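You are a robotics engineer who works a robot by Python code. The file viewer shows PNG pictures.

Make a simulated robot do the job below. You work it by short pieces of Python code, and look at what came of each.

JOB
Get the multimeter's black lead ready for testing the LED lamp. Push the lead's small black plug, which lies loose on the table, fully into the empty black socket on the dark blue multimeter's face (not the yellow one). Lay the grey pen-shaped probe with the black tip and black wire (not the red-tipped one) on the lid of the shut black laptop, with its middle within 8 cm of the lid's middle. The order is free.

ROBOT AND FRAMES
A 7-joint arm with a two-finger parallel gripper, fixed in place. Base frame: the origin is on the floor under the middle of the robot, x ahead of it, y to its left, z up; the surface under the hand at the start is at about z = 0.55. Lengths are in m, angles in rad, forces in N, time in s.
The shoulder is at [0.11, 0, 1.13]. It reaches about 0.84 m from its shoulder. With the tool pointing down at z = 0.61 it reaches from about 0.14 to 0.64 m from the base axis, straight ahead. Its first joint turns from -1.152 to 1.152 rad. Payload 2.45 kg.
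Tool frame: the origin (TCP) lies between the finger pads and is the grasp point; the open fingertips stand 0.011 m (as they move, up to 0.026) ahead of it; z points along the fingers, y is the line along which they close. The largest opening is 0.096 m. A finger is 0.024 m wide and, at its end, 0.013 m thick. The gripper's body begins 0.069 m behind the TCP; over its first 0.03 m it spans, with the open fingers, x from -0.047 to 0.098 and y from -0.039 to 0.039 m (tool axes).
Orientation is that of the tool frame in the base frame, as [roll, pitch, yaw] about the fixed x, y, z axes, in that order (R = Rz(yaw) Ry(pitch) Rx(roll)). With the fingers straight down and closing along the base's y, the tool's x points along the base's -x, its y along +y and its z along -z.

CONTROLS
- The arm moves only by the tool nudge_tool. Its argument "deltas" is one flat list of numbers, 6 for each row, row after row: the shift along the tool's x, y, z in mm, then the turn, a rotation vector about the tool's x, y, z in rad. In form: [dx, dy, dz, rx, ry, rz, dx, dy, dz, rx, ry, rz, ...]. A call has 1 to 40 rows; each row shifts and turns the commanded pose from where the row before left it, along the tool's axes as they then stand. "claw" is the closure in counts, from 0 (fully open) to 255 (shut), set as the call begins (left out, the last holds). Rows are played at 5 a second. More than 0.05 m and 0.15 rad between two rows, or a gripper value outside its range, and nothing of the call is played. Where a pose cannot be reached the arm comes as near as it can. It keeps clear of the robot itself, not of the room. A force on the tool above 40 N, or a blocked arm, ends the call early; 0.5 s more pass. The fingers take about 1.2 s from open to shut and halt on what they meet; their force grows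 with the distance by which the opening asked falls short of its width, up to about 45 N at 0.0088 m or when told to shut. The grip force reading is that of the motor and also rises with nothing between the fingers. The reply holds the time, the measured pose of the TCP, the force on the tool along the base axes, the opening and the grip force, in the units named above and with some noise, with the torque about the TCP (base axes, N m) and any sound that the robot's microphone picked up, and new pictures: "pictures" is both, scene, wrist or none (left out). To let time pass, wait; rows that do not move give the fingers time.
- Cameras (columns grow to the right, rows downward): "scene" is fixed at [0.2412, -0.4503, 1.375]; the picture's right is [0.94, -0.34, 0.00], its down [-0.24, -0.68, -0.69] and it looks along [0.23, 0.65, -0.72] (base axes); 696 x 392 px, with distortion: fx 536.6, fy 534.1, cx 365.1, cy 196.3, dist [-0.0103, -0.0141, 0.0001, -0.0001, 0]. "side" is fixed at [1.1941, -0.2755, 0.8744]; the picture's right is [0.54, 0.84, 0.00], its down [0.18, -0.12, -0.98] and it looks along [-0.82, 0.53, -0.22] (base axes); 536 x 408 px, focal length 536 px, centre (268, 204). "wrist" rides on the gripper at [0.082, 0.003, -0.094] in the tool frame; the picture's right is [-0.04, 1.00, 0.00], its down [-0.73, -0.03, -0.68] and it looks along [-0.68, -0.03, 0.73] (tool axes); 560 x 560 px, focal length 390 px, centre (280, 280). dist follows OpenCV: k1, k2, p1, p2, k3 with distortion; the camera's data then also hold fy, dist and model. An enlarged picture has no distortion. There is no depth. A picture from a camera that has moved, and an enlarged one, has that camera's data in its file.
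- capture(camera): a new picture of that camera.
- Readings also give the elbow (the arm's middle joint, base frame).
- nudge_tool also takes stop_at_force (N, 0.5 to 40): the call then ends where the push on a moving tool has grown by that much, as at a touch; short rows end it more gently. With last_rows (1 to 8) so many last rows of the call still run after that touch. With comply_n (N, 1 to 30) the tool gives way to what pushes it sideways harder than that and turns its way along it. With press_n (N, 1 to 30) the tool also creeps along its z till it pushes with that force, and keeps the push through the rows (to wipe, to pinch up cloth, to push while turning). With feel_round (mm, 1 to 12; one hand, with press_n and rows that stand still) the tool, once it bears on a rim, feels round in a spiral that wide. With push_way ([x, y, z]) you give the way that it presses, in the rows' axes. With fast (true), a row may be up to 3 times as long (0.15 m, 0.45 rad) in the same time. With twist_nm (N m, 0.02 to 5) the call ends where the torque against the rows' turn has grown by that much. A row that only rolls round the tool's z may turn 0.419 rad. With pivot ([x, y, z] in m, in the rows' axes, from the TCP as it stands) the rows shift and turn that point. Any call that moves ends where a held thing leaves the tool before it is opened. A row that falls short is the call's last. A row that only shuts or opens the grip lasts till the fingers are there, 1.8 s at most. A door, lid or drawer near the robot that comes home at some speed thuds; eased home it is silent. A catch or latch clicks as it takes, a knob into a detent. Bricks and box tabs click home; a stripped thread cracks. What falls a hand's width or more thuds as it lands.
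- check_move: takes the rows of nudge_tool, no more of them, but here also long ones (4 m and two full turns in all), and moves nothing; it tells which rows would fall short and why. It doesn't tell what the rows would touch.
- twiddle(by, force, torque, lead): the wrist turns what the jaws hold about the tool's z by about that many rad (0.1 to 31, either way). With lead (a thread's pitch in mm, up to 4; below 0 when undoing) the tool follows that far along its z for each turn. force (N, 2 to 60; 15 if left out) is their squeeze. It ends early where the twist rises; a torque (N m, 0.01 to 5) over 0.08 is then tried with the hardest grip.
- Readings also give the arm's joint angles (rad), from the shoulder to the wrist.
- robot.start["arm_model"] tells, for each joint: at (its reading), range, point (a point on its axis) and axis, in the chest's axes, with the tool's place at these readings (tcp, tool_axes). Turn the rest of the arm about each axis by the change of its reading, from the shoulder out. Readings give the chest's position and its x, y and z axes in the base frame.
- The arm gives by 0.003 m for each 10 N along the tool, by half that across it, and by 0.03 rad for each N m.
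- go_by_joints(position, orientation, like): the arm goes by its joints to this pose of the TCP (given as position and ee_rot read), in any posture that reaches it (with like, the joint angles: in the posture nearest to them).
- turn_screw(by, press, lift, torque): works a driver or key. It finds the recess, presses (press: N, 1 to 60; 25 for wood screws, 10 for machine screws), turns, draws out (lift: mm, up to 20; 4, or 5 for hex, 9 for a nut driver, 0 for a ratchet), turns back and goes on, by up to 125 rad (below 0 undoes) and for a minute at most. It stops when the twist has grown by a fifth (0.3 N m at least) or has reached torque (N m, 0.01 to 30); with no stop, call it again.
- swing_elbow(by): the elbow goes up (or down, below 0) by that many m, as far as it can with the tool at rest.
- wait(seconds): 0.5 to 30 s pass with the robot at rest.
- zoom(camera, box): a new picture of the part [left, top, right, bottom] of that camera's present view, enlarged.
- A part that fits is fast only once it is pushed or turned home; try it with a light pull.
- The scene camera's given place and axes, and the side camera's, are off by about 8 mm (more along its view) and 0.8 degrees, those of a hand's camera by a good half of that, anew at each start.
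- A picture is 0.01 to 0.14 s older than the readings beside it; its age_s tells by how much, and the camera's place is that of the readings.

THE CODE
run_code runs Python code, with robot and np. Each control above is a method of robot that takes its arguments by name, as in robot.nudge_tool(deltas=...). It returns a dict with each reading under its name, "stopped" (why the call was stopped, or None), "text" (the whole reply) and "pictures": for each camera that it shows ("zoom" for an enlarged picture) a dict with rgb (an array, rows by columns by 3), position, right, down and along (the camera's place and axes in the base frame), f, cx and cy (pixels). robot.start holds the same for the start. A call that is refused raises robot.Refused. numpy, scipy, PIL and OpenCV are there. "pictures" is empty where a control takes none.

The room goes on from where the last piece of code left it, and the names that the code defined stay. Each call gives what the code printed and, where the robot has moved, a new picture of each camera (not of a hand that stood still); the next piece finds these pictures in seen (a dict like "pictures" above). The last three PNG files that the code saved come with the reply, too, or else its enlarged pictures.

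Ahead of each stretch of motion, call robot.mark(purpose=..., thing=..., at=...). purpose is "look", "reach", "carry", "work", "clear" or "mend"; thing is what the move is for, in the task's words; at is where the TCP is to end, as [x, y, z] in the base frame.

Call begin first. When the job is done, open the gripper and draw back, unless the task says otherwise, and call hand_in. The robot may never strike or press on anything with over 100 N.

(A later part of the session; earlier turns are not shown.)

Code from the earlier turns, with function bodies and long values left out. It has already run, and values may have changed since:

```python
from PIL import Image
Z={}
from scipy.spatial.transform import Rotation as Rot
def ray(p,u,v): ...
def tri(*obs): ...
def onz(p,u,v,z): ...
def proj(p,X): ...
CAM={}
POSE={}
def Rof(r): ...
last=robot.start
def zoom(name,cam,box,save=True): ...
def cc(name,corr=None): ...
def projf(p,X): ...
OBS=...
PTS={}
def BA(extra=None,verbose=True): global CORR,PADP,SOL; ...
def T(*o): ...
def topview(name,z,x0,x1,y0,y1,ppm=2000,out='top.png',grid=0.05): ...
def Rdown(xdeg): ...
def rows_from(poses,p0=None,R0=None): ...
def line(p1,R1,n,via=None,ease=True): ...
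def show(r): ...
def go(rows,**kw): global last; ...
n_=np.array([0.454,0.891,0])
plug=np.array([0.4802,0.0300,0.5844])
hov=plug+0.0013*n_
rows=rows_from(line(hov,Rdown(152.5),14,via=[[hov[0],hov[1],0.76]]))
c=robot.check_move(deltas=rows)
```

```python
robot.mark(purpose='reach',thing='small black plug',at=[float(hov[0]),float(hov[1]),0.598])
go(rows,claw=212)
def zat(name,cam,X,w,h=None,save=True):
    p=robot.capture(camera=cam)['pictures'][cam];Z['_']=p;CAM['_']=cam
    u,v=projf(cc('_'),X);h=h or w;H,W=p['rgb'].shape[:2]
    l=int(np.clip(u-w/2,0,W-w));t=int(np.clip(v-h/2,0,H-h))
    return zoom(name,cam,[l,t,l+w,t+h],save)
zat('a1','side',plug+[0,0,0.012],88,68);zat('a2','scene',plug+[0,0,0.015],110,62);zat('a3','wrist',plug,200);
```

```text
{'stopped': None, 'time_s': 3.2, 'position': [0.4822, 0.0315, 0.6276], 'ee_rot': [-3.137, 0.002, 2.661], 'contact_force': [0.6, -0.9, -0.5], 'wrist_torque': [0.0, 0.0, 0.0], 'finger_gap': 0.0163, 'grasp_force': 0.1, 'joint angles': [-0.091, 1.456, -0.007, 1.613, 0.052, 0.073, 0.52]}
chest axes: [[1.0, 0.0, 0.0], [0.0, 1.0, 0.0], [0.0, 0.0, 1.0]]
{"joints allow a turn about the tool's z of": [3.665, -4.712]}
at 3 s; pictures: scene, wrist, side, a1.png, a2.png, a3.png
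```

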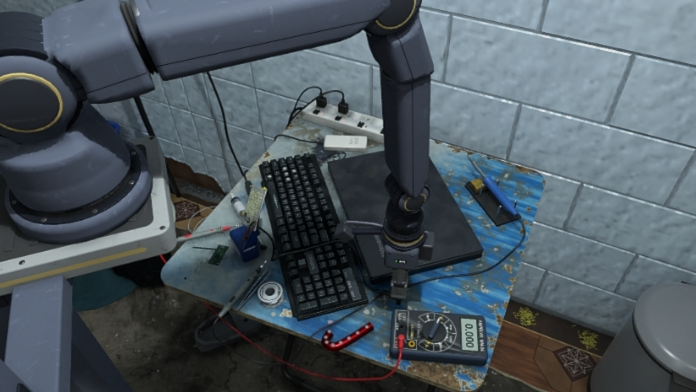

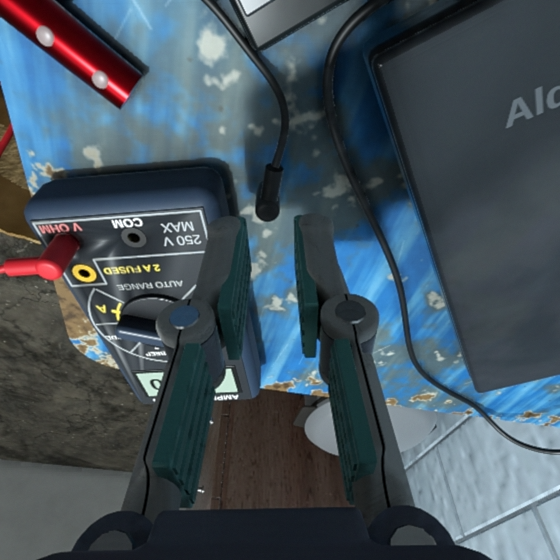

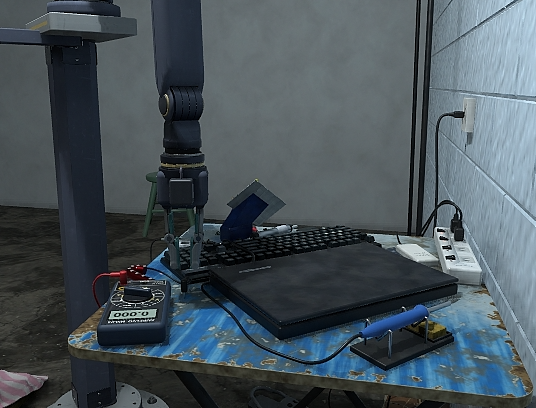

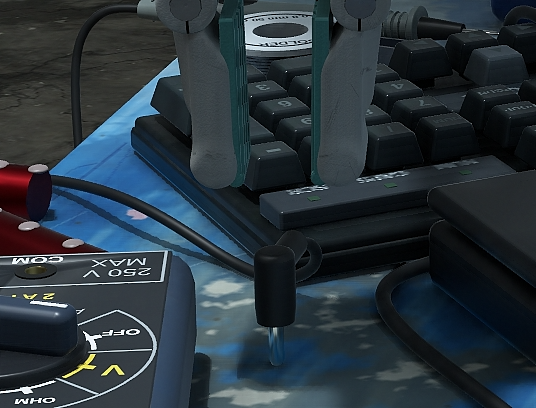

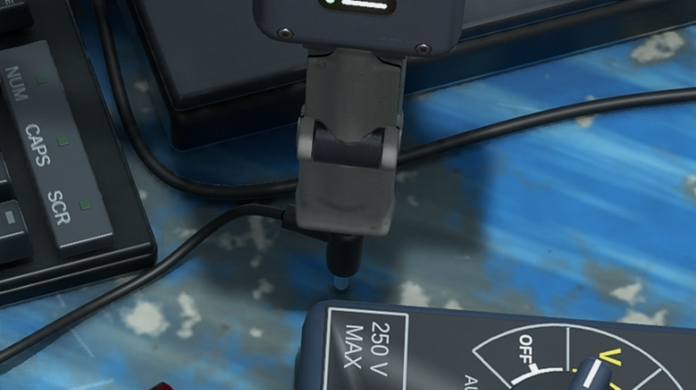

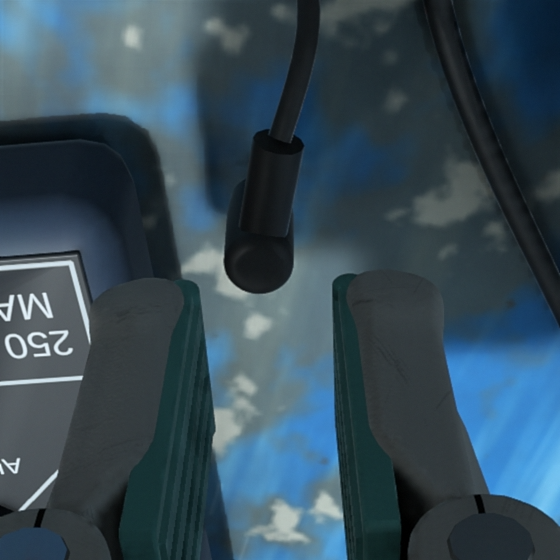

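```python
zoom('a4','wrist',[20,140,250,370]);
zoom('a5','wrist',[215,160,315,260]);
im=Z['a5']['rgb'];Image.fromarray((255*(im/255.)**0.55).astype('u1')).save('a5.png')
im=Z['a1']['rgb'][100:390,130:400];Image.fromarray((255*(im/255.)**0.6).astype('u1')).resize((810,870),Image.BICUBIC).save('a1b.png')
```

```text
at 3 s; pictures: a4.png, a5.png, a1b.png
```

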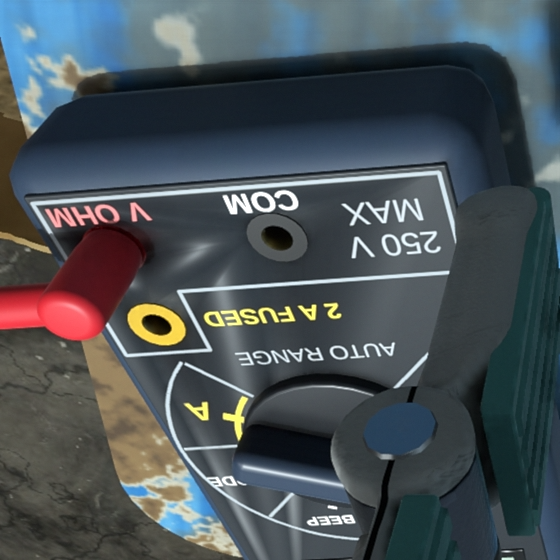

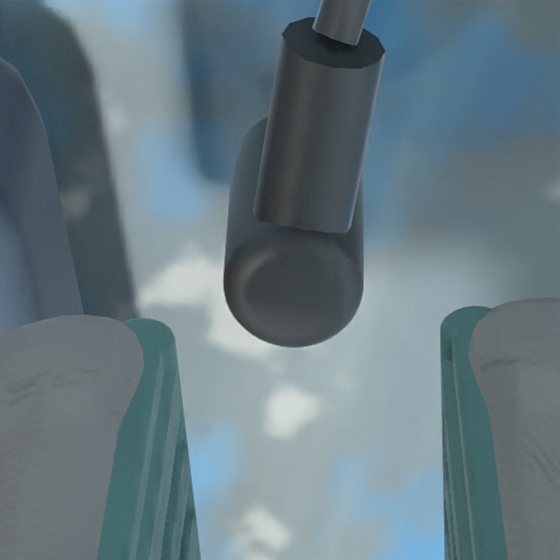

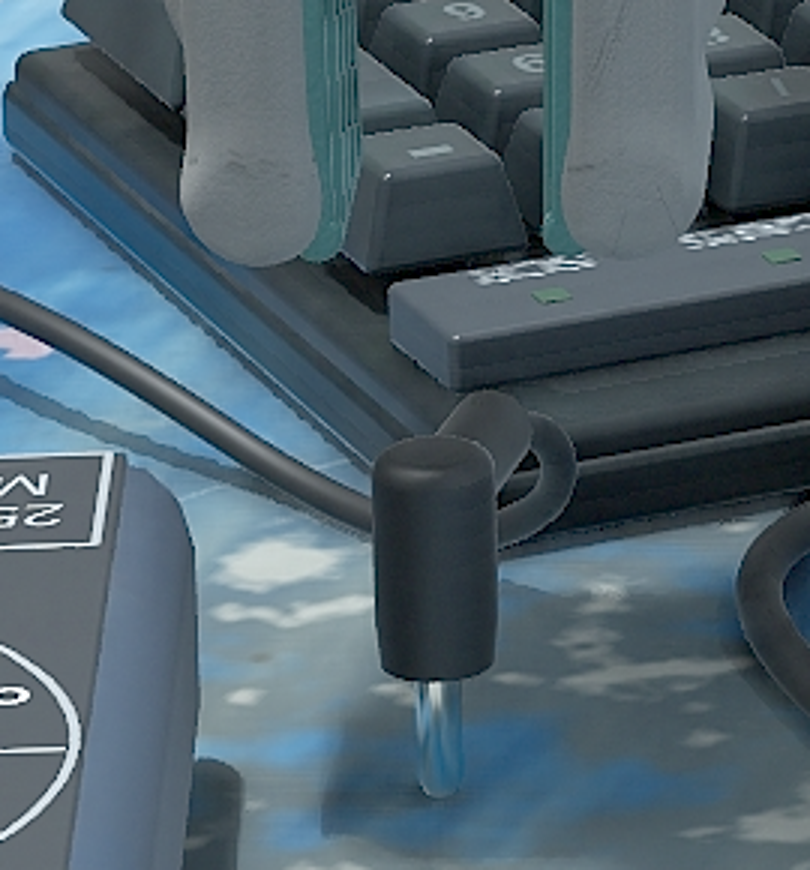

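```python
OBS['plugtop']+=[('a3',259,263),('a1',274.5,251)]
OBS['COM']+=[('a4',278,238),('a1',36,271)]
OBS['yellow']+=[('a4',156,325)]
OBS['redtop']+=[('a4',69,318)]
OBS['tailend']=[('p1',226,172),('p2',481,269),('a3',279,142)]
OBS['fc1']=[('a4',441,170),('m1',141,262),('a1',166,252.5),('a2',329,307),('s1',221,151)]
OBS['fc2']=[('a4',31,202),('p2',64,179),('s1',215,289)]
OBS['fc3']=[('m1',130,369),('a1',163,281),('a2',406,314),('s1',266,155)]
OBS['padRn']=None;del OBS['padRn']
BA()
t,R=POSE['a1'];print(t)
for k in('plugtop','plugtip','tailend','fc1','fc3','COM'):print(k,(R.T@(PTS[k]-t)*1000).round(1))
for tz in(.024,.026):
  for sx in(1,-1):
    for sy in(-1,1):
        X=t+R@[sx*.0114,sy*.00815,tz]
        print(tz,sx,sy,projf(cc('a1'),X).round(1),((projf(cc('a1'),X)-[130,100])*3).round(0),projf(cc('a5'),X).round(1))
for z in(.556,.558,.560):
    print('side',z,(R.T@(onz(cc('a5'),75,270,z)-t)*1000).round(1))
```

```text
cost 39.59930036990711 {'scene': array([ 0.0065, -0.0043,  0.0033,  0.0029, -0.0001,  0.0079]), 'side': array([-0.0019,  0.0118, -0.0077,  0.0093, -0.0023, -0.0054]), 'wrist': array([ 0.0017, -0.0043,  0.0009,  0.0131, -0.0025,  0.0073])} [0.0113 0.0106 0.0431]
plugtop [0.479  0.0275 0.5789] [0.0006 0.0005 0.0013] [[-2.3, 1.0], [-0.8, 0.8], [-1.1, 0.2], [1.8, 1.2], [0.2, 0.4]]
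plugtip [0.4787 0.0269 0.5482] [0.0006 0.0007 0.0014] [[0.0, 0.3], [0.4, -0.3]]
COM [ 0.4611 -0.029   0.5791] [0.0005 0.0007 0.0013] [[-0.0, 0.9], [1.0, -0.1], [-0.0, -0.7], [-0.3, 0.3], [-0.1, 0.3]]
yellow [ 0.4644 -0.0636  0.5793] [0.0005 0.0008 0.0013] [[0.0, -0.3], [0.4, -1.4], [0.1, 0.4], [-0.1, 1.1]]
redtop [ 0.4482 -0.0554  0.598 ] [0.0005 0.0008 0.0013] [[-0.2, -0.1], [-0.2, 0.6], [0.8, 0.7], [-0.4, -0.1]]
lapA [0.4498 0.0859 0.5759] [0.0009 0.0008 0.0017] [[2.6, -2.7], [-0.6, -1.5], [0.1, 0.6]]
lapB [0.6714 0.0737 0.5737] [0.0013 0.001  0.0017] [[0.4, 0.6], [1.2, 0.3], [-1.0, -0.3]]
lapC [0.6893 0.399  0.5746] [0.0018 0.0021 0.0021] [[0.0, -0.5], [-0.3, 0.3]]
lapD [0.4668 0.4117 0.5751] [0.0014 0.0012 0.0021] [[-1.1, -0.5], [0.2, 0.7], [-1.6, 1.7]]
irontip [0.7602 0.312  0.5839] [0.0016 0.0013 0.0019] [[-0.1, 1.2], [0.5, 0.6], [-0.1, -0.0]]
ironend [0.7701 0.1225 0.5842] [0.0015 0.0012 0.0018] [[-0.5, 0.8], [0.6, 1.0], [-0.3, 0.2]]
A [0.4926 0.1178 0.5776] [0.0009 0.0007 0.0016] [[0.2, -0.7], [-0.9, -0.5], [1.5, 0.3]]
proberear [0.1756 0.1102 0.5572] [0.001  0.0014 0.002 ] [[0.1, 0.4], [0.5, -0.4]]
tailend [0.4655 0.0386 0.5749] [0.0006 0.0005 0.0014] [[0.9, -0.4], [-1.2, 1.2], [-0.1, -1.5]]
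fc1 [0.4646 0.0043 0.5787] [0.0005 0.0006 0.0013] [[-0.9, -0.7], [0.1, 0.5], [0.9, -0.2], [0.1, 1.4], [1.2, -2.6]]
fc2 [ 0.4345 -0.0605  0.5785] [0.0005 0.0008 0.0014] [[0.5, 0.9], [-0.2, -1.5], [-0.4, -0.2]]
fc3 [ 0.4837 -0.0047  0.5788] [0.0006 0.0006 0.0013] [[0.2, -0.7], [-0.9, 0.2], [0.0, 0.0], [1.6, -3.3]]
[(('w1', 1, -1, 0), [-2.6, -1.0]), (('w1', -1, -1, 0), [-2.8, -9.5]), (('w1', 1, -1, 1), [14.8, 0.3]), (('w1', -1, -1, 1), [3.1, 5.6]), (('w2', 1, 1, 0), [2.4, -3.7]), (('w2', -1, 1, 0), [3.8, -7.6]), (('w2', 1, 1, 1), [-15.4, -0.3]), (('w2', -1, 1, 1), [-6.3, 4.8]), (('g1', 1, 1, 0), [0.0, -0.3]), (('g1', -1, 1, 0), [-0.7, -2.1]), (('g1', 1, 1, 1), [-3.5, -0.1]), (('g1', -1, 1, 1), [-1.9, -1.2]), (('g1', -1, -1, 0), [1.8, -1.1]), (('g1', -1, -1, 1), [4.5, -0.7]), (('g2', 1, 1, 0), [0.1, -0.7])]
[0.4822 0.0315 0.6276]
plugtop [ 1.1 -4.8 48.7]
plugtip [ 1.1 -5.3 79.5]
tailend [18.2 -1.2 52.7]
fc1 [  3.1 -32.1  49.1]
fc3 [-17.9 -31.2  48.9]
COM [ -9.2 -63.2  48.9]
0.024 1 -1 [261.9 146.2] [396. 139.] [224.  361.7]
0.024 1 1 [326.1 145.1] [588. 135.] [490.8 349.9]
0.024 -1 -1 [255.5 175. ] [376. 225.] [254.8 642.3]
0.024 -1 1 [321.5 173.7] [575. 221.] [494.3 632.6]
0.026 1 -1 [262.1 153.7] [396. 161.] [225.4 343.5]
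0.026 1 1 [326.3 152.5] [589. 158.] [489.2 331.8]
0.026 -1 -1 [255.7 182.6] [377. 248.] [255.8 623.2]
0.026 -1 1 [321.7 181.4] [575. 244.] [492.9 613.5]
side 0.556 [-10.5 -24.8  71.7]
side 0.558 [ -9.3 -24.4  69.7]
side 0.56 [ -8.1 -24.1  67.7]
at 3 s; pictures: none, as the robot has not moved
```

```python
for k in('g3','p2','a3','a4','a5'):
    t,R=POSE[k];p=Z[k];print(k,t,(R.T@(p['position']-t)).round(4),(R.T@p['right']).round(4),(R.T@p['along']).round(4),p['f'],p['cx'],p['cy'])
for i in range(4):
    r=robot.capture(camera='wrist');print({k:v for k,v in r.items() if k!='pictures'},r['pictures']['wrist']['position'])
print(last['text'])
```

```text
g3 [0.3902 0.1937 0.8753] [ 0.0822  0.0048 -0.0915] [-0.0385  0.9993  0.0007] [-0.68   -0.0267  0.7327] 389.8 280.0 280.0
p2 [0.3902 0.1937 0.8753] [ 0.0822  0.0048 -0.0915] [-0.0385  0.9993  0.0007] [-0.68   -0.0267  0.7327] 1455.2 1045.3 765.3
a3 [0.4822 0.0315 0.6276] [ 0.0835  0.0017 -0.0916] [-0.0423  0.9991 -0.002 ] [-0.6773 -0.0272  0.7352] 1091.4 294.0 456.4
a4 [0.4822 0.0315 0.6276] [ 0.0835  0.0017 -0.0916] [-0.0423  0.9991 -0.002 ] [-0.6773 -0.0272  0.7352] 949.0 633.0 340.9
a5 [0.4822 0.0315 0.6276] [ 0.0835  0.0017 -0.0916] [-0.0423  0.9991 -0.002 ] [-0.6773 -0.0272  0.7352] 2182.8 364.0 672.0
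{'stopped': None, 'text': 'taken', 'taken': ''} [0.409  0.0721 0.719 ]
{'stopped': None, 'text': 'taken', 'taken': ''} [0.409  0.0721 0.719 ]
{'stopped': None, 'text': 'taken', 'taken': ''} [0.409  0.0721 0.719 ]
{'stopped': None, 'text': 'taken', 'taken': ''} [0.409  0.0721 0.719 ]
time_s: 3.2
position: [0.4822, 0.0315, 0.6276]
ee_rot: [-3.137, 0.002, 2.661]
contact_force: [0.6, -0.9, -0.5]
wrist_torque: [0.0, 0.0, 0.0]
finger_gap: 0.0163
grasp_force: 0.1
joint angles: [-0.091, 1.456, -0.007, 1.613, 0.052, 0.073, 0.52]
elbow: [0.4314, 0.0271, 1.141]
joints allow a turn about the tool's z of: [3.665, -4.712]
chest position: [0.1099, -0.0013, 1.1301]
chest axes: [[1.0, 0.0, 0.0], [0.0, 1.0, 0.0], [0.0, 0.0, 1.0]]
at 3 s; pictures: none, as the robot has not moved
```

```python
last=robot.wait(seconds=0.5);print(last['text'])
p=robot.capture(camera='wrist')['pictures']['wrist'];t=np.array(last['position']);R=Rof(last)
print(p['position'],(R.T@(p['position']-t)).round(4),(R.T@p['right']).round(4),(R.T@p['along']).round(4))
```

```text
time_s: 3.7
position: [0.4819, 0.0316, 0.6277]
ee_rot: [-3.137, 0.002, 2.661]
contact_force: [0.1, 0.0, 0.4]
mean force: [-0.09, 0.21, 0.18]
wrist_torque: [0.01, -0.02, 0.0]
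finger_gap: 0.0163
grasp_force: 0.1
joint angles: [-0.091, 1.456, -0.007, 1.614, 0.052, 0.072, 0.52]
elbow: [0.4314, 0.0271, 1.141]
chest position: [0.1099, -0.0013, 1.1301]
chest axes: [[1.0, 0.0, 0.0], [0.0, 1.0, 0.0], [0.0, 0.0, 1.0]]
[0.4087 0.0722 0.7191] [ 0.0835  0.0017 -0.0916] [-0.0418  0.9991 -0.002 ] [-0.6774 -0.0269  0.7351]
at 4 s; pictures: scene, wrist, side
```

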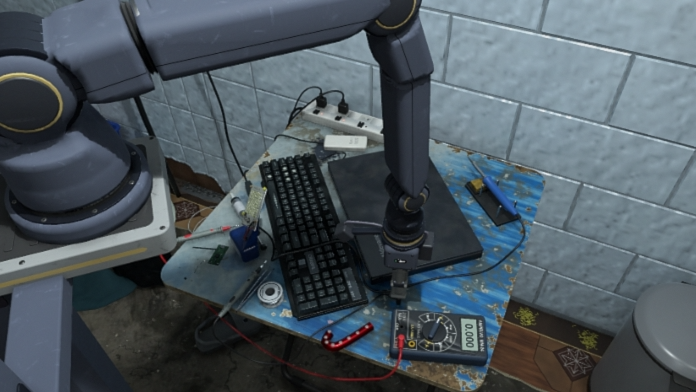

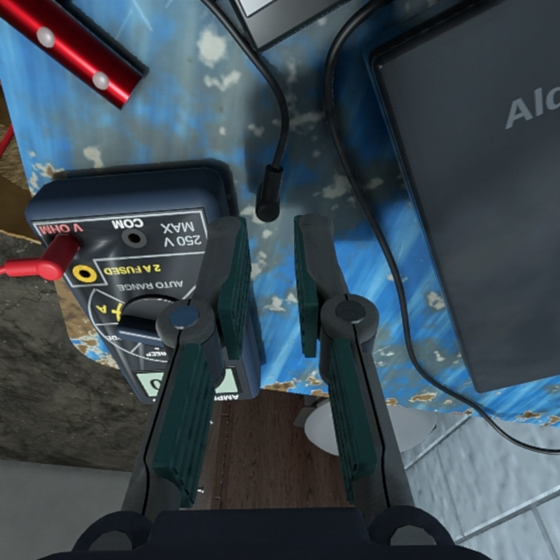

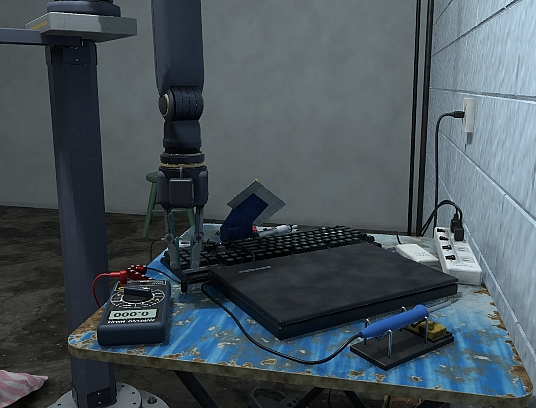

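```python
rt=np.array([-0.040,0.9992,-0.0006]);al=np.array([-0.679,-0.027,0.734]);At=np.array([rt,np.cross(al,rt),al]).T
U,_,Vt=np.linalg.svd(At);At=U@Vt
def toolpose(p):
    A=np.array([p['right'],p['down'],p['along']]).T;U,_,Vt=np.linalg.svd(A);R=U@Vt@At.T
    return p['position']-R@[0.082,0.003,-0.094],R
def now(): return toolpose(robot.capture(camera='wrist')['pictures']['wrist'])
for k in POSE: POSE[k]=toolpose(Z['a3'] if k[0]=='a' else Z['g3'])
def zoom(name,cam,box,save=True,gamma=0.7):
    p=robot.zoom(camera=cam,box=[int(b) for b in box])['pictures']['zoom']; Z[name]=p; CAM[name]=cam
    POSE[name]=now()
    if save: Image.fromarray((255*(p['rgb']/255.)**gamma).astype('u1')).save(name+'.png')
    return p
print(POSE['g3'],POSE['a3'])
def extra(P,C):
    t,R=POSE['a1'];r=[]
    def pp(n,sx,sy):return projf(C(n),t+R@[sx*.0113,sy*.00815,.0255])
    for n,sx,sy,u,v,s in[('a1',-1,-1,243,186,(1.5,3)),('a1',-1,1,311,184,(1.5,3)),('a1',1,-1,250,156,(1.5,8)),('a5',1,-1,175,322,(4,10)),('a5',1,1,442,309,(4,10))]:
        r+=list((pp(n,sx,sy)-[u,v])/s)
    r+=[(projf(C('a2'),t+R@[0,-.015,.02])[0]-343.5)/1.5]
    return r
BA(extra)
print(np.round(extra(PTS,cc),1))
t,R=now();print(t)
for k in('plugtop','plugtip','tailend','fc1','fc3','COM'):print(k,(R.T@(PTS[k]-t)*1000).round(1))
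for z in(.552,.555,.558):
    print('side',z,(R.T@(onz(cc('a5'),75,270,z)-t)*1000).round(1))
for (u,v) in [(194,290),(196,335),(192,380)]:
  for z in(.571,.574):print('side2',z,(R.T@(onz(cc('a1'),u,v,z)-t)*1000).round(1))
```

```text
(array([0.39016617, 0.19551644, 0.87295412]), array([[-0.99999743, -0.0021774 ,  0.0006367 ],
       [-0.00217782,  0.99999741, -0.00066113],
       [-0.00063526, -0.00066251, -0.99999958]])) (array([0.48010409, 0.03112501, 0.62500926]), array([[-0.88571764,  0.46422224, -0.00140522],
       [ 0.46422436,  0.8857136 , -0.00267505],
       [ 0.00000281, -0.00302168, -0.99999543]]))
cost 41.22331018360719 {'scene': array([ 0.0061, -0.0043,  0.006 ,  0.0033, -0.0001,  0.0059]), 'side': array([-0.0003,  0.0107, -0.0062,  0.0066, -0.0022, -0.0062]), 'wrist': array([ 0.0033, -0.0058,  0.0019,  0.0112, -0.0019,  0.0059])} [0.0113 0.01   0.0432]
plugtop [0.4795 0.0293 0.5778] [0.0003 0.0003 0.0005] [[-2.3, 1.1], [-0.9, 0.7], [-1.2, 0.1], [2.2, 1.2], [0.1, 0.4]]
plugtip [0.4793 0.0286 0.547 ] [0.0004 0.0004 0.0007] [[0.0, 0.3], [0.4, -0.3]]
COM [ 0.4618 -0.0272  0.5779] [0.0003 0.0004 0.0005] [[-0.0, 0.9], [1.0, -0.0], [-0.0, -0.7], [-0.4, 0.3], [-0.0, 0.3]]
yellow [ 0.4651 -0.0618  0.5782] [0.0004 0.0004 0.0006] [[0.0, -0.4], [0.5, -1.4], [0.2, 0.6], [-0.3, 1.1]]
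redtop [ 0.4489 -0.0536  0.5968] [0.0004 0.0004 0.0005] [[-0.2, -0.2], [0.0, 0.7], [0.8, 0.9], [-0.7, -0.1]]
lapA [0.4503 0.0876 0.5747] [0.0008 0.0006 0.0012] [[2.6, -2.7], [-0.5, -1.5], [0.0, 0.6]]
lapB [0.6718 0.0757 0.5729] [0.001  0.0009 0.001 ] [[0.4, 0.6], [1.1, 0.2], [-0.9, -0.3]]
lapC [0.6893 0.401  0.5735] [0.0016 0.0021 0.0016] [[0.1, -0.5], [-0.3, 0.4]]
lapD [0.4669 0.4134 0.5735] [0.0013 0.0012 0.0018] [[-1.1, -0.4], [0.3, 0.7], [-1.7, 1.7]]
irontip [0.7602 0.3141 0.5831] [0.0013 0.0012 0.0012] [[-0.1, 1.1], [0.5, 0.6], [-0.1, -0.1]]
ironend [0.7702 0.1246 0.5836] [0.0012 0.0011 0.0011] [[-0.5, 0.8], [0.4, 0.8], [-0.2, 0.1]]
A [0.493  0.1195 0.5764] [0.0008 0.0007 0.0011] [[0.2, -0.7], [-0.9, -0.5], [1.5, 0.3]]
proberear [0.1762 0.1118 0.5551] [0.001  0.0013 0.0016] [[0.0, 0.3], [0.4, -0.3]]
tailend [0.4661 0.0403 0.5738] [0.0003 0.0002 0.0006] [[0.8, -0.4], [-1.5, 1.2], [0.1, -1.5]]
fc1 [0.4652 0.006  0.5775] [0.0003 0.0003 0.0005] [[-0.8, -0.7], [0.0, 0.4], [0.9, -0.2], [0.1, 1.4], [1.2, -2.6]]
fc2 [ 0.4353 -0.0588  0.5772] [0.0004 0.0006 0.0007] [[0.4, 0.8], [-0.0, -1.4], [-0.2, -0.1]]
fc3 [ 0.4843 -0.0029  0.5777] [0.0004 0.0003 0.0005] [[0.1, -0.7], [-0.9, 0.3], [0.0, -0.1], [1.6, -3.3]]
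[(('w1', 1, -1, 0), [-1.2, -0.8]), (('w1', -1, -1, 0), [-1.6, -9.6]), (('w1', 1, -1, 1), [17.0, 0.9]), (('w1', -1, -1, 1), [4.8, 5.7]), (('w2', 1, 1, 0), [2.1, -3.9]), (('w2', -1, 1, 0), [3.7, -8.1]), (('w2', 1, 1, 1), [-15.3, -0.4]), (('w2', -1, 1, 1), [-6.1, 4.2]), (('g1', 1, 1, 0), [0.0, -0.2]), (('g1', -1, 1, 0), [-0.6, -1.9]), (('g1', 1, 1, 1), [-3.3, -0.2]), (('g1', -1, 1, 1), [-1.7, -1.2]), (('g1', -1, -1, 0), [1.9, -1.0]), (('g1', -1, -1, 1), [4.7, -0.9]), (('g2', 1, 1, 0), [-0.0, -0.5])]
[ 0.4 -0.4 -0.9 -0.2  0.3 -0.   0.2 -0.2 -0.4 -0.   0.1]
[0.4798311  0.0312496  0.62511899]
plugtop [-0.7 -1.8 47.3]
plugtip [-0.8 -2.3 78.1]
tailend [16.4  1.8 51.3]
fc1 [  1.3 -29.   47.7]
fc3 [-19.8 -28.1  47.5]
COM [-11.1 -60.   47.4]
side 0.552 [-14.2 -22.3  73.2]
side 0.555 [-12.4 -21.8  70.2]
side 0.558 [-10.5 -21.3  67.2]
side2 0.571 [ -8.6 -21.5  54.2]
side2 0.574 [-16.5 -20.7  51.2]
side2 0.571 [-39.1 -18.3  54.2]
side2 0.574 [-46.7 -17.5  51.2]
side2 0.571 [-67.2 -16.6  54.2]
side2 0.574 [-74.6 -15.8  51.2]
at 4 s; pictures: none, as the robot has not moved
```

```python
go([0,0.1,6,0,0,0, 0,0.1,9,0,0,0, 0,0.1,6,0,0,0],stop_at_force=4)
t,R=now();print(t)
for k in('plugtop','plugtip','fc1','fc3'):print(k,(R.T@(PTS[k]-t)*1000).round(1))
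zat('b1','side',PTS['plugtop'],66,50);zoom('b2','wrist',[195,160,335,300]);
```

```text
{'stopped': None, 'time_s': 5.0, 'position': [0.4819, 0.0313, 0.6078], 'ee_rot': [-3.137, 0.002, 2.661], 'contact_force': [0.0, 0.7, 0.1], 'wrist_torque': [0.02, -0.01, 0.03], 'finger_gap': 0.0163, 'grasp_force': 0.0, 'joint angles': [-0.094, 1.52, -0.007, 1.548, 0.056, 0.073, 0.52]}
chest axes: [[1.0, 0.0, 0.0], [0.0, 1.0, 0.0], [0.0, 0.0, 1.0]]
{"joints allow a turn about the tool's z of": [3.665, -4.712]}
[0.48175225 0.03264361 0.60615898]
plugtop [ 0.4 -4.  28.4]
plugtip [ 0.3 -4.6 59.1]
fc1 [  2.4 -31.2  28.6]
fc3 [-18.7 -30.4  28.5]
at 5 s; pictures: scene, wrist, side, b1.png, b2.png
```

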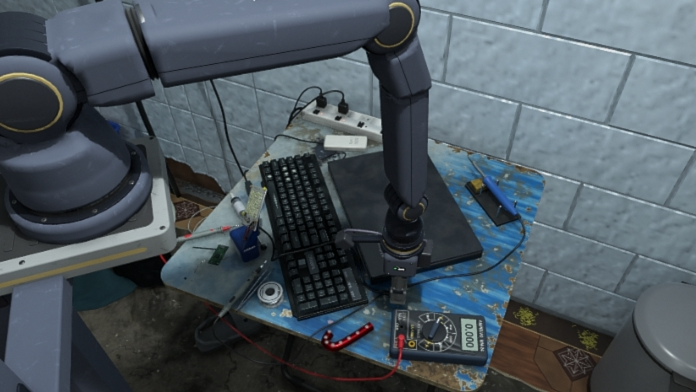

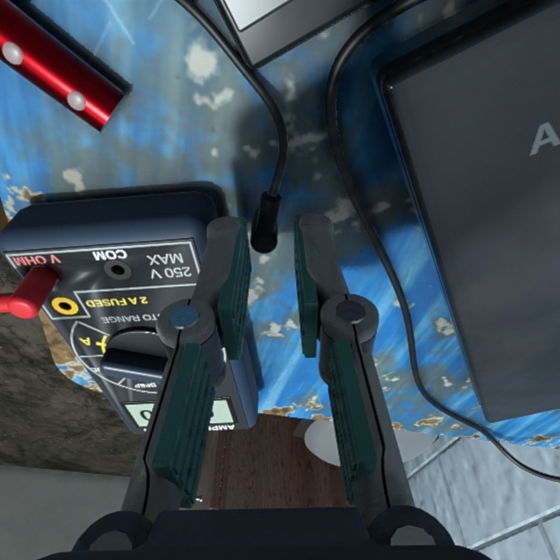

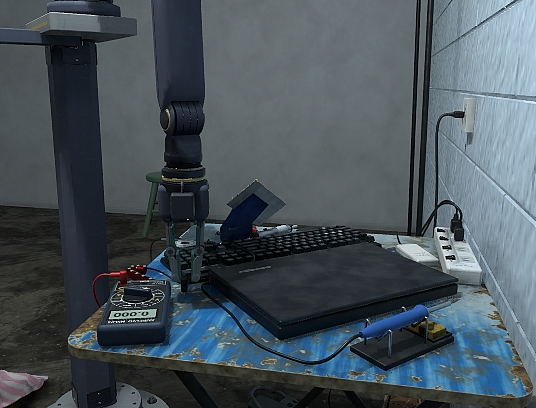

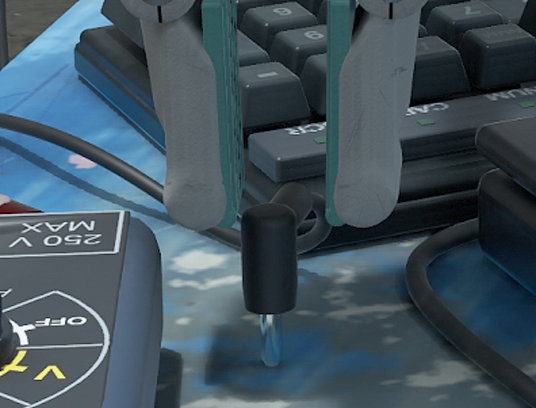

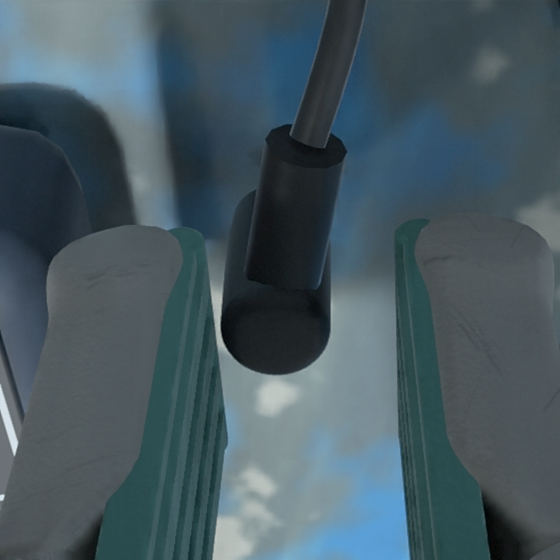

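```python
go([0,-0.2,4,0,0,0, 0,-0.1,4.5,0,0,0, 0,0,4,0,0,0],stop_at_force=3)
t,R=now();print(t)
zat('c1','side',PTS['plugtop'],66,50);zoom('c2','wrist',[195,160,335,300]);
```

```text
{'stopped': None, 'time_s': 6.1, 'position': [0.4813, 0.0309, 0.5958], 'ee_rot': [-3.137, 0.002, 2.661], 'contact_force': [-0.3, 0.6, 0.0], 'wrist_torque': [-0.02, -0.01, 0.01], 'finger_gap': 0.0163, 'grasp_force': 0.0, 'joint angles': [-0.091, 1.56, -0.007, 1.504, 0.056, 0.077, 0.518]}
chest axes: [[1.0, 0.0, 0.0], [0.0, 1.0, 0.0], [0.0, 0.0, 1.0]]
{"joints allow a turn about the tool's z of": [3.665, -4.712]}
[0.48091763 0.03091172 0.59228175]
at 6 s; pictures: scene, wrist, side, c1.png, c2.png
```

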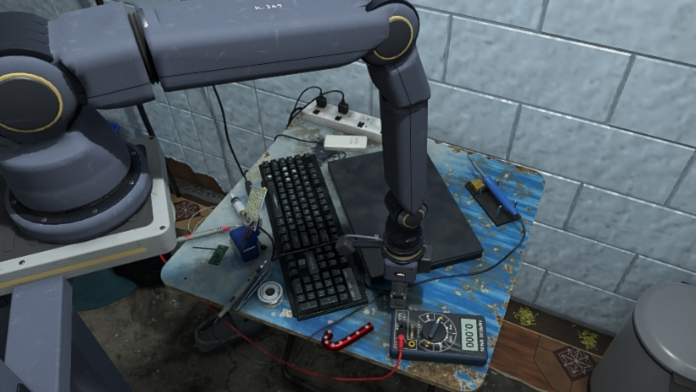

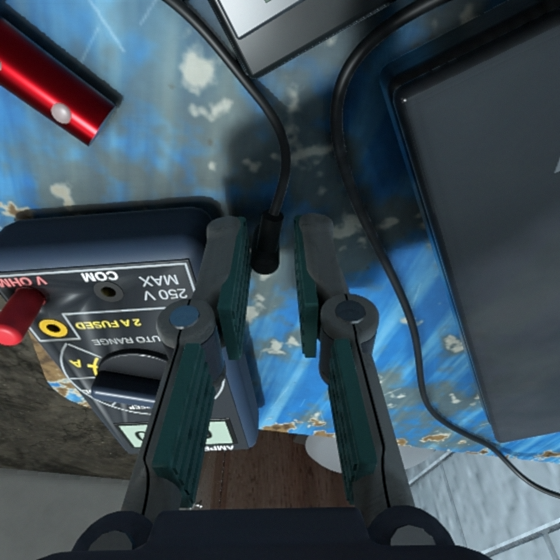

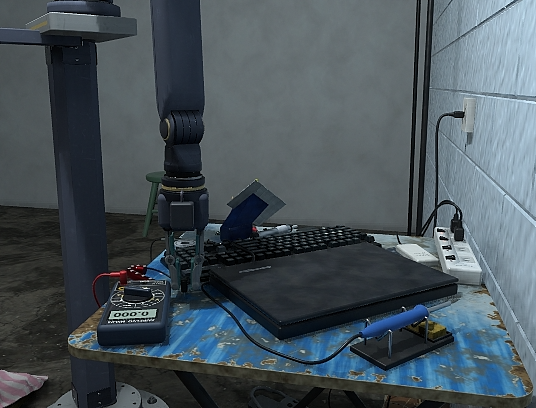

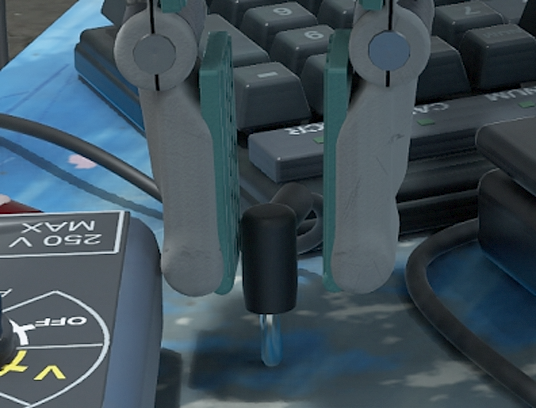

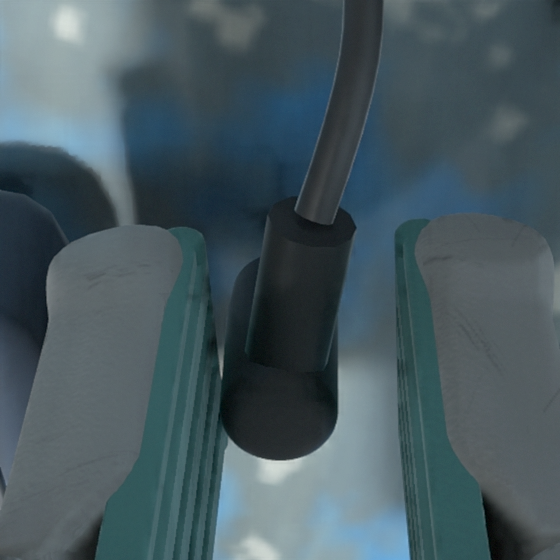

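```python
go([0]*6,claw=255)
zat('d1','side',PTS['plugtop'],66,50);zoom('d2','wrist',[195,160,335,300]);
```

```text
{'stopped': None, 'time_s': 7.0, 'position': [0.4813, 0.0309, 0.5958], 'ee_rot': [-3.137, 0.002, 2.661], 'contact_force': [0.5, 0.9, 0.4], 'wrist_torque': [0.0, -0.01, 0.01], 'finger_gap': 0.0103, 'grasp_force': 40.2, 'joint angles': [-0.091, 1.56, -0.007, 1.504, 0.056, 0.077, 0.518]}
chest axes: [[1.0, 0.0, 0.0], [0.0, 1.0, 0.0], [0.0, 0.0, 1.0]]
{'mean force': [0.13, -0.01, 0.25], "joints allow a turn about the tool's z of": [3.665, -4.712]}
at 7 s; pictures: scene, wrist, side, d1.png, d2.png
```

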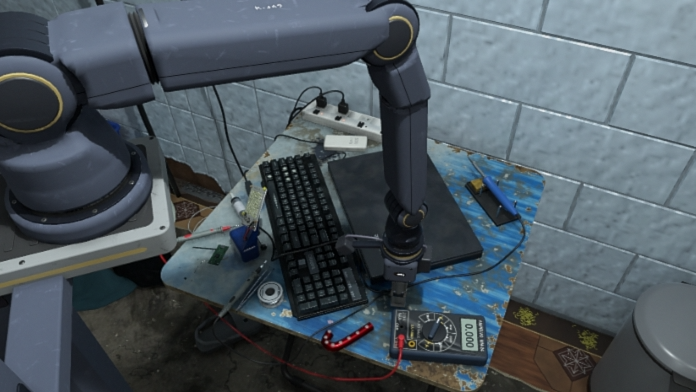

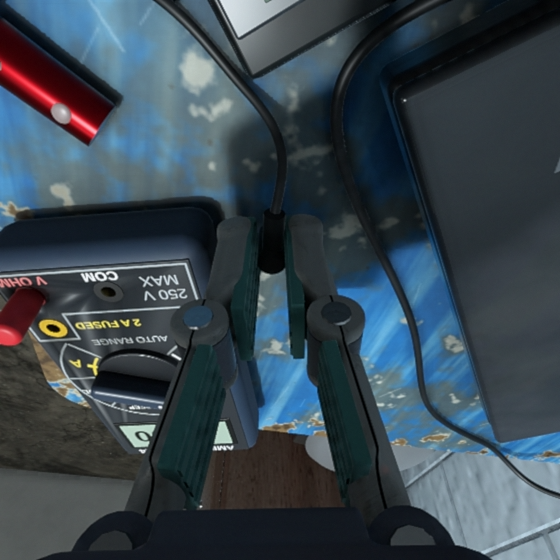

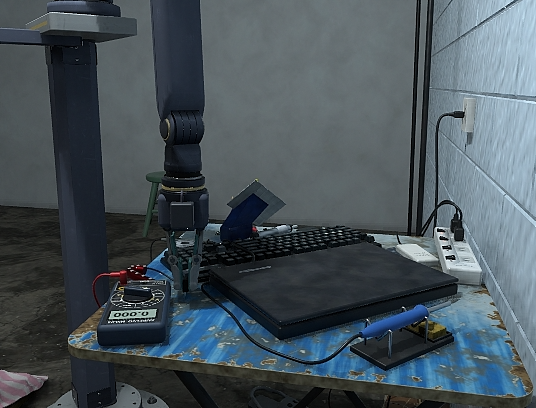

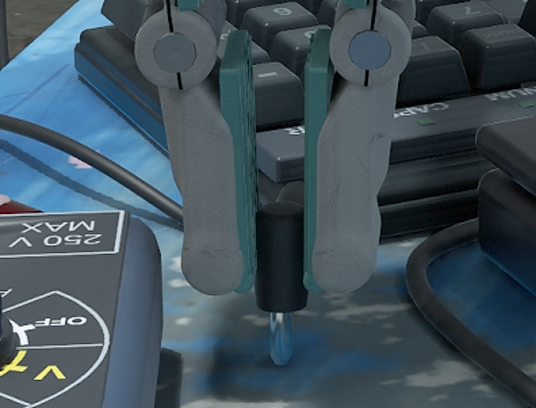

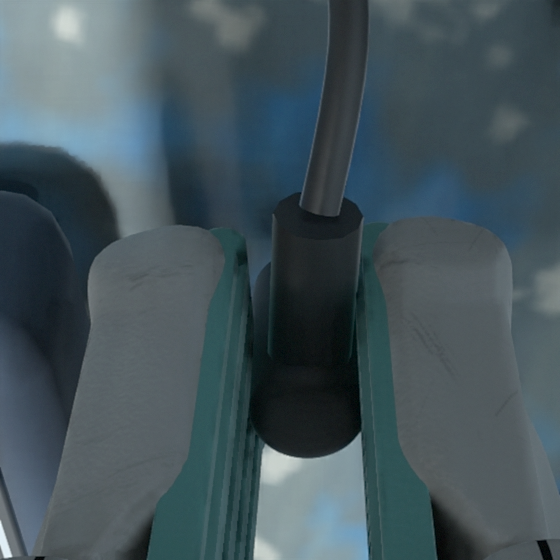

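```python
p0=np.array(last['position']);p1=np.array([0.4627,-0.0273,0.634])
rows=rows_from(line(p1,Rdown(87),13,via=[p0+[0,0,0.06],p1+[0,0,0.02]]))
# keep the turn out of the first rows, while a finger is still beside the meter
ps=line(p1,Rdown(87),16,via=[p0+[0,0,0.06],p1+[0,0,0.02]]);R0=Rof(last);rv=Rot.from_matrix(R0.T@Rdown(87)).as_rotvec()
pp=[]
for i,(q,_) in enumerate(ps):
    s=np.clip((i+1-3)/13,0,1);s=s*s*(3-2*s);pp.append((q,R0@Rot.from_rotvec(rv*s).as_matrix()))
rows=rows_from(pp);print(np.array(rows).reshape(-1,6).round(2))
print(robot.check_move(deltas=rows)['text'])
robot.mark(purpose='carry',thing='small black plug to the black socket',at=[0.4627,-0.0273,0.628])
go(rows)
zat('e1','side',PTS['COM']+[0,0,0.01],66,50);zat('e2','scene',PTS['COM']+[0,0,0.01],86,48);zoom('e3','wrist',[175,120,375,320]);
```

```text
[[-0.01 -0.03 -2.    0.    0.    0.  ]
 [-0.06 -0.33 -5.4   0.    0.    0.  ]
 [-0.21 -1.15 -7.67  0.    0.    0.  ]
 [-0.45 -2.55 -8.69 -0.    0.    0.02]
 [-0.84 -4.29 -8.53 -0.    0.    0.05]
 [-1.5  -5.99 -7.43 -0.    0.    0.08]
 [-2.45 -7.24 -5.67 -0.    0.    0.1 ]
 [-3.52 -7.69 -3.59 -0.    0.    0.12]
 [-4.41 -7.21 -1.51 -0.    0.    0.13]
 [-4.77 -5.94  0.32 -0.    0.    0.13]
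 [-4.44 -4.24  1.72 -0.    0.    0.13]
 [-3.48 -2.56  2.57 -0.    0.    0.12]
 [-2.21 -1.25  2.84 -0.    0.    0.1 ]
 [-1.04 -0.45  2.56 -0.    0.    0.08]
 [-0.29 -0.1   1.81 -0.    0.    0.05]
 [-0.02 -0.01  0.67 -0.    0.    0.02]]
every row is in reach
{'stopped': None, 'time_s': 10.4, 'position': [0.4622, -0.0295, 0.6322], 'ee_rot': [3.139, -0.005, 1.519], 'contact_force': [0.0, -0.2, 0.0], 'wrist_torque': [-0.01, -0.02, 0.04], 'finger_gap': 0.0103, 'grasp_force': 44.3, 'joint angles': [0.084, 1.436, 0.002, 1.698, 0.548, 0.007, 0.99]}
chest axes: [[1.0, 0.0, 0.0], [0.0, 1.0, 0.0], [0.0, 0.0, 1.0]]
{"joints allow a turn about the tool's z of": [4.189, -6.283]}
at 10 s; pictures: scene, wrist, side, e1.png, e2.png, e3.png
```

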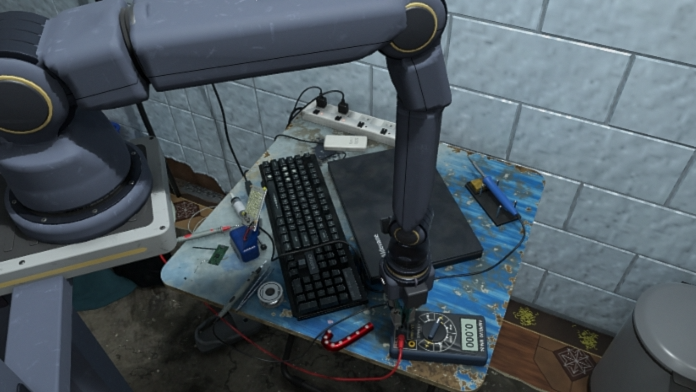

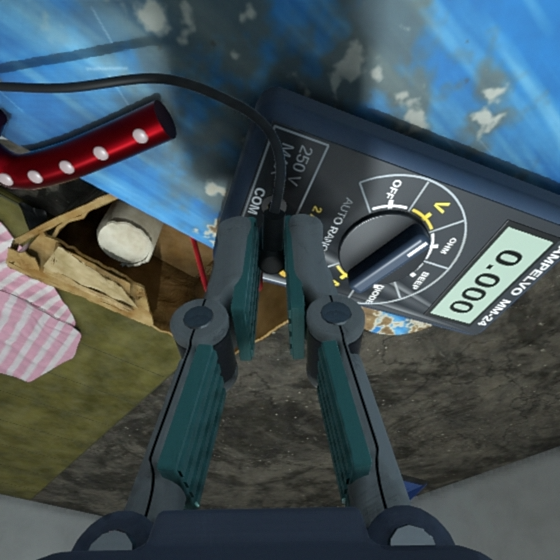

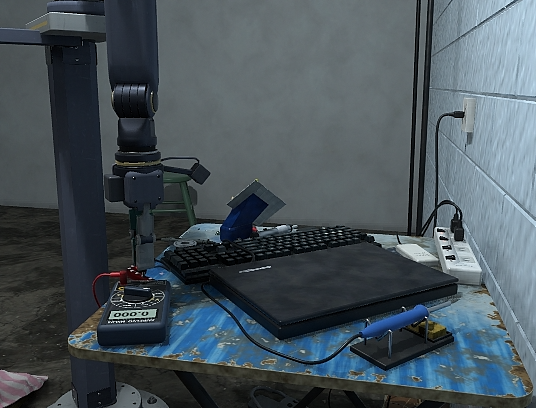

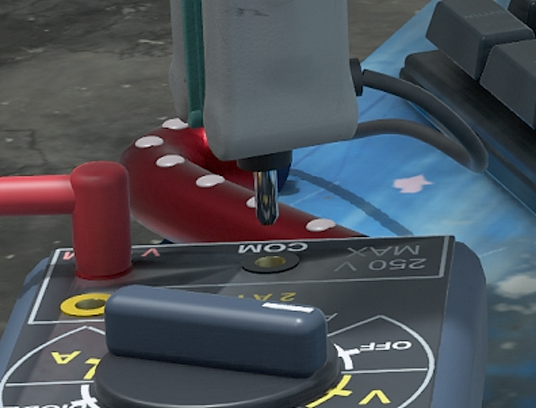

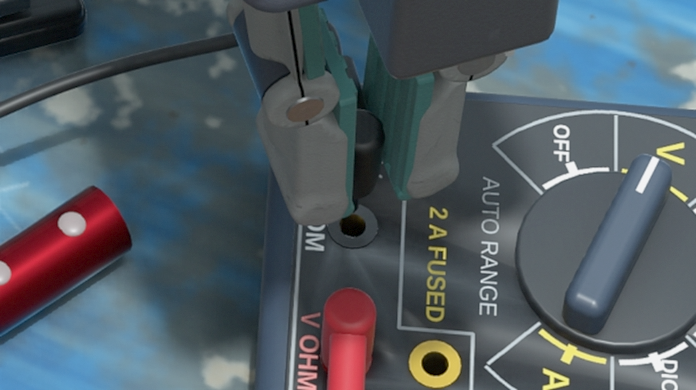

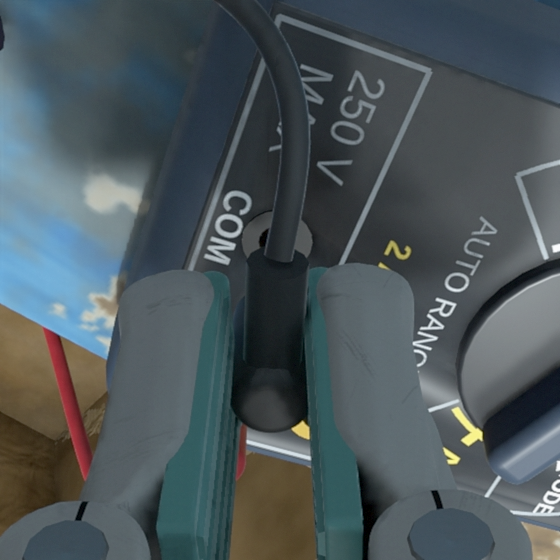

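```python
zat('e4','scene',PTS['COM']+[0,0,0.012],50,28)
com=T(('e1',270.5,262),('e2',353,226));print('com',com)
tip=T(('e1',267,213),('e2',354.5,205));print('tip centre',tip)
for h in(0,.005,.0095,.02,.037):
    X=com[0]+[0,0,h];print(h,[projf(cc(k),X).round(1) for k in('e1','e2','e3','e4')])
t,R=now();print(t,R)
```

```text
com (array([ 0.4617, -0.0273,  0.578 ]), [0.0001, 0.0001])
tip centre (array([ 0.4614, -0.0276,  0.5874]), [0.0003, 0.0003])
0 [array([270. , 262.2]), array([352.7, 225.5]), array([263.6, 235.6]), array([356.2, 247.7])]
0.005 [array([268.8, 236.5]), array([353.8, 212.9]), array([263.1, 253.5]), array([358. , 226.1])]
0.0095 [array([267.7, 213.3]), array([354.8, 201.5]), array([262.6, 270.4]), array([359.7, 206.5])]
0.02 [array([265.3, 159. ]), array([357.1, 174.5]), array([261.3, 312.8]), array([363.7, 160.1])]
0.037 [array([261.2,  70.4]), array([361. , 129.8]), array([258.8, 392. ]), array([370.3,  83.4])]
[ 0.46312221 -0.027289    0.63079387] [[ 0.04863704  0.99881409  0.00220092]
 [ 0.99879773 -0.04864952  0.00602626]
 [ 0.00612618  0.00190517 -0.99997942]]
at 10 s; pictures: e4.png
```

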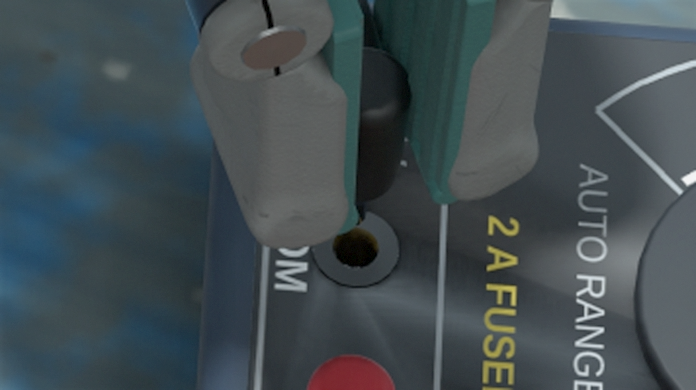

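```python
robot.mark(purpose='work',thing='push the black plug into the black socket',at=[0.4626,-0.0295,0.612])
go([0,0.4,3,0,0,0]+[0,0,3,0,0,0]+[0,0,2,0,0,0]*6,stop_at_force=4)
print(last['text'])
zat('f1','side',PTS['COM']+[0,0,0.01],66,50);zat('f2','scene',PTS['COM']+[0,0,0.01],86,48);
```

```text
{'stopped': "stopped in row 7: the force on the tool changed by as much as was asked; the commanded pose now lies on the row's line, as far along as the tool got", 'time_s': 12.2, 'position': [0.4638, -0.0284, 0.6231], 'ee_rot': [3.14, -0.003, 1.522], 'contact_force': [0.9, -0.5, 0.2], 'wrist_torque': [-0.05, -0.04, 0.02], 'finger_gap': 0.0103, 'grasp_force': 45.4, 'joint angles': [0.079, 1.466, -0.002, 1.667, 0.55, 0.01, 0.991]}
stopped in row 7: the force on the tool changed by as much as was asked; the commanded pose now lies on the row's line, as far along as the tool got
{"joints allow a turn about the tool's z of": [4.189, -6.283], 'stopped in row 7': "the force on the tool changed by as much as was asked; the commanded pose now lies on the row's line, as far along as the tool got"}
time_s: 12.2
position: [0.4638, -0.0284, 0.6231]
ee_rot: [3.14, -0.003, 1.522]
contact_force: [0.9, -0.5, 0.2]
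wrist_torque: [-0.05, -0.04, 0.02]
finger_gap: 0.0103
grasp_force: 45.4
joint angles: [0.079, 1.466, -0.002, 1.667, 0.55, 0.01, 0.991]
elbow: [0.4345, -0.0266, 1.1389]
joints allow a turn about the tool's z of: [4.189, -6.283]
chest position: [0.1099, -0.0013, 1.1301]
chest axes: [[1.0, 0.0, 0.0], [0.0, 1.0, 0.0], [0.0, 0.0, 1.0]]
stopped in row 7: the force on the tool changed by as much as was asked; the commanded pose now lies on the row's line, as far along as the tool got
at 12 s; pictures: scene, wrist, side, f1.png, f2.png
```

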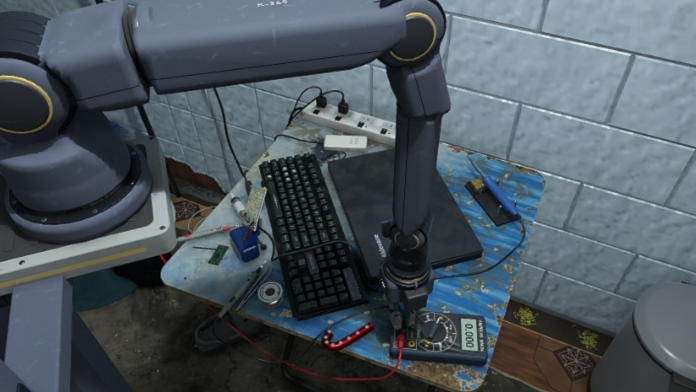

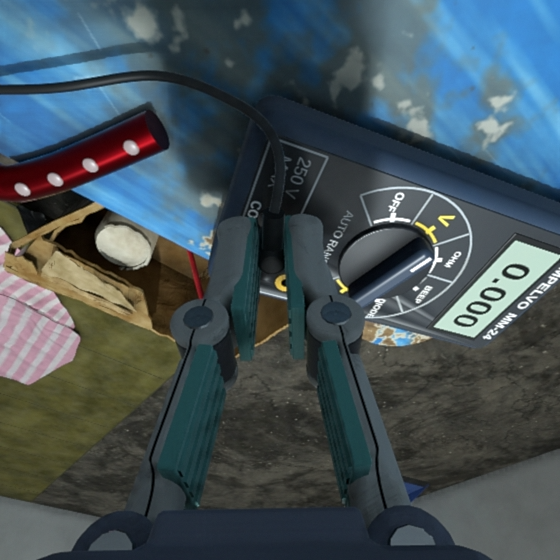

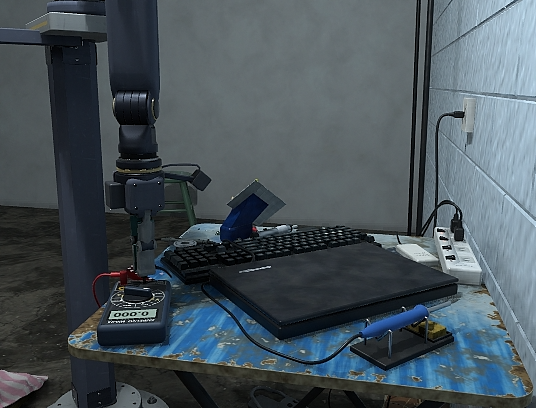

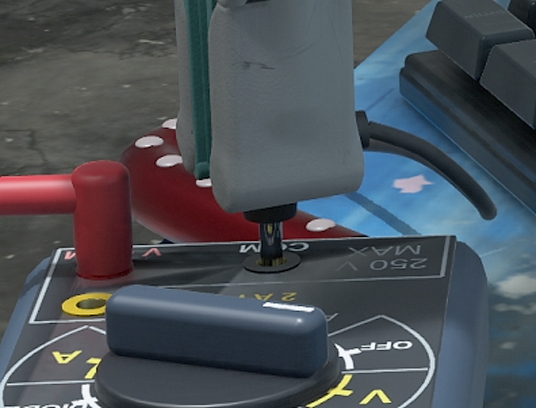

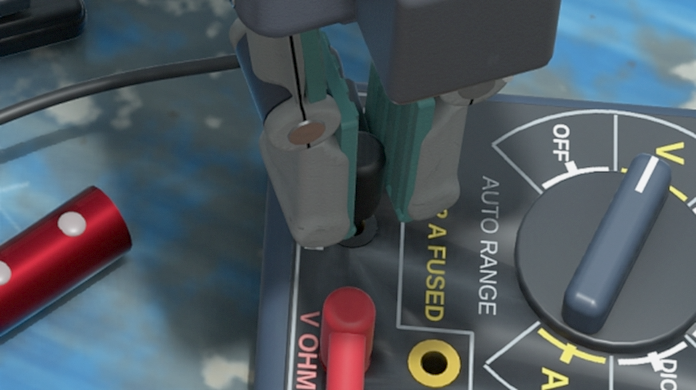

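```python
go([0]*6*8,press_n=16)
print(last['text'])
zat('f3','side',PTS['COM']+[0,0,0.01],66,50);zat('f4','scene',PTS['COM']+[0,0,0.01],86,48);zoom('f5','wrist',[175,120,375,320]);
```

```text
{'stopped': None, 'time_s': 14.1, 'position': [0.4631, -0.0273, 0.6117], 'ee_rot': [3.14, -0.003, 1.522], 'contact_force': [0.3, -1.1, 12.5], 'wrist_torque': [-0.04, -0.03, 0.02], 'finger_gap': 0.0103, 'grasp_force': 45.5, 'joint angles': [0.077, 1.496, -0.002, 1.637, 0.552, 0.009, 0.991]}
heard: snap
{'mean force': [-0.31, -1.82, 8.33], "joints allow a turn about the tool's z of": [4.189, -6.283], 'heard': 'snap'}
time_s: 14.1
position: [0.4631, -0.0273, 0.6117]
ee_rot: [3.14, -0.003, 1.522]
contact_force: [0.3, -1.1, 12.5]
mean force: [-0.31, -1.82, 8.33]
wrist_torque: [-0.04, -0.03, 0.02]
finger_gap: 0.0103
grasp_force: 45.5
joint angles: [0.077, 1.496, -0.002, 1.637, 0.552, 0.009, 0.991]
elbow: [0.4323, -0.0243, 1.1243]
joints allow a turn about the tool's z of: [4.189, -6.283]
chest position: [0.1097, -0.0013, 1.1301]
chest axes: [[1.0, 0.0, 0.0001], [0.0, 1.0, 0.0], [-0.0001, 0.0, 1.0]]
heard: snap
at 14 s; pictures: scene, wrist, side, f3.png, f4.png, f5.png
```

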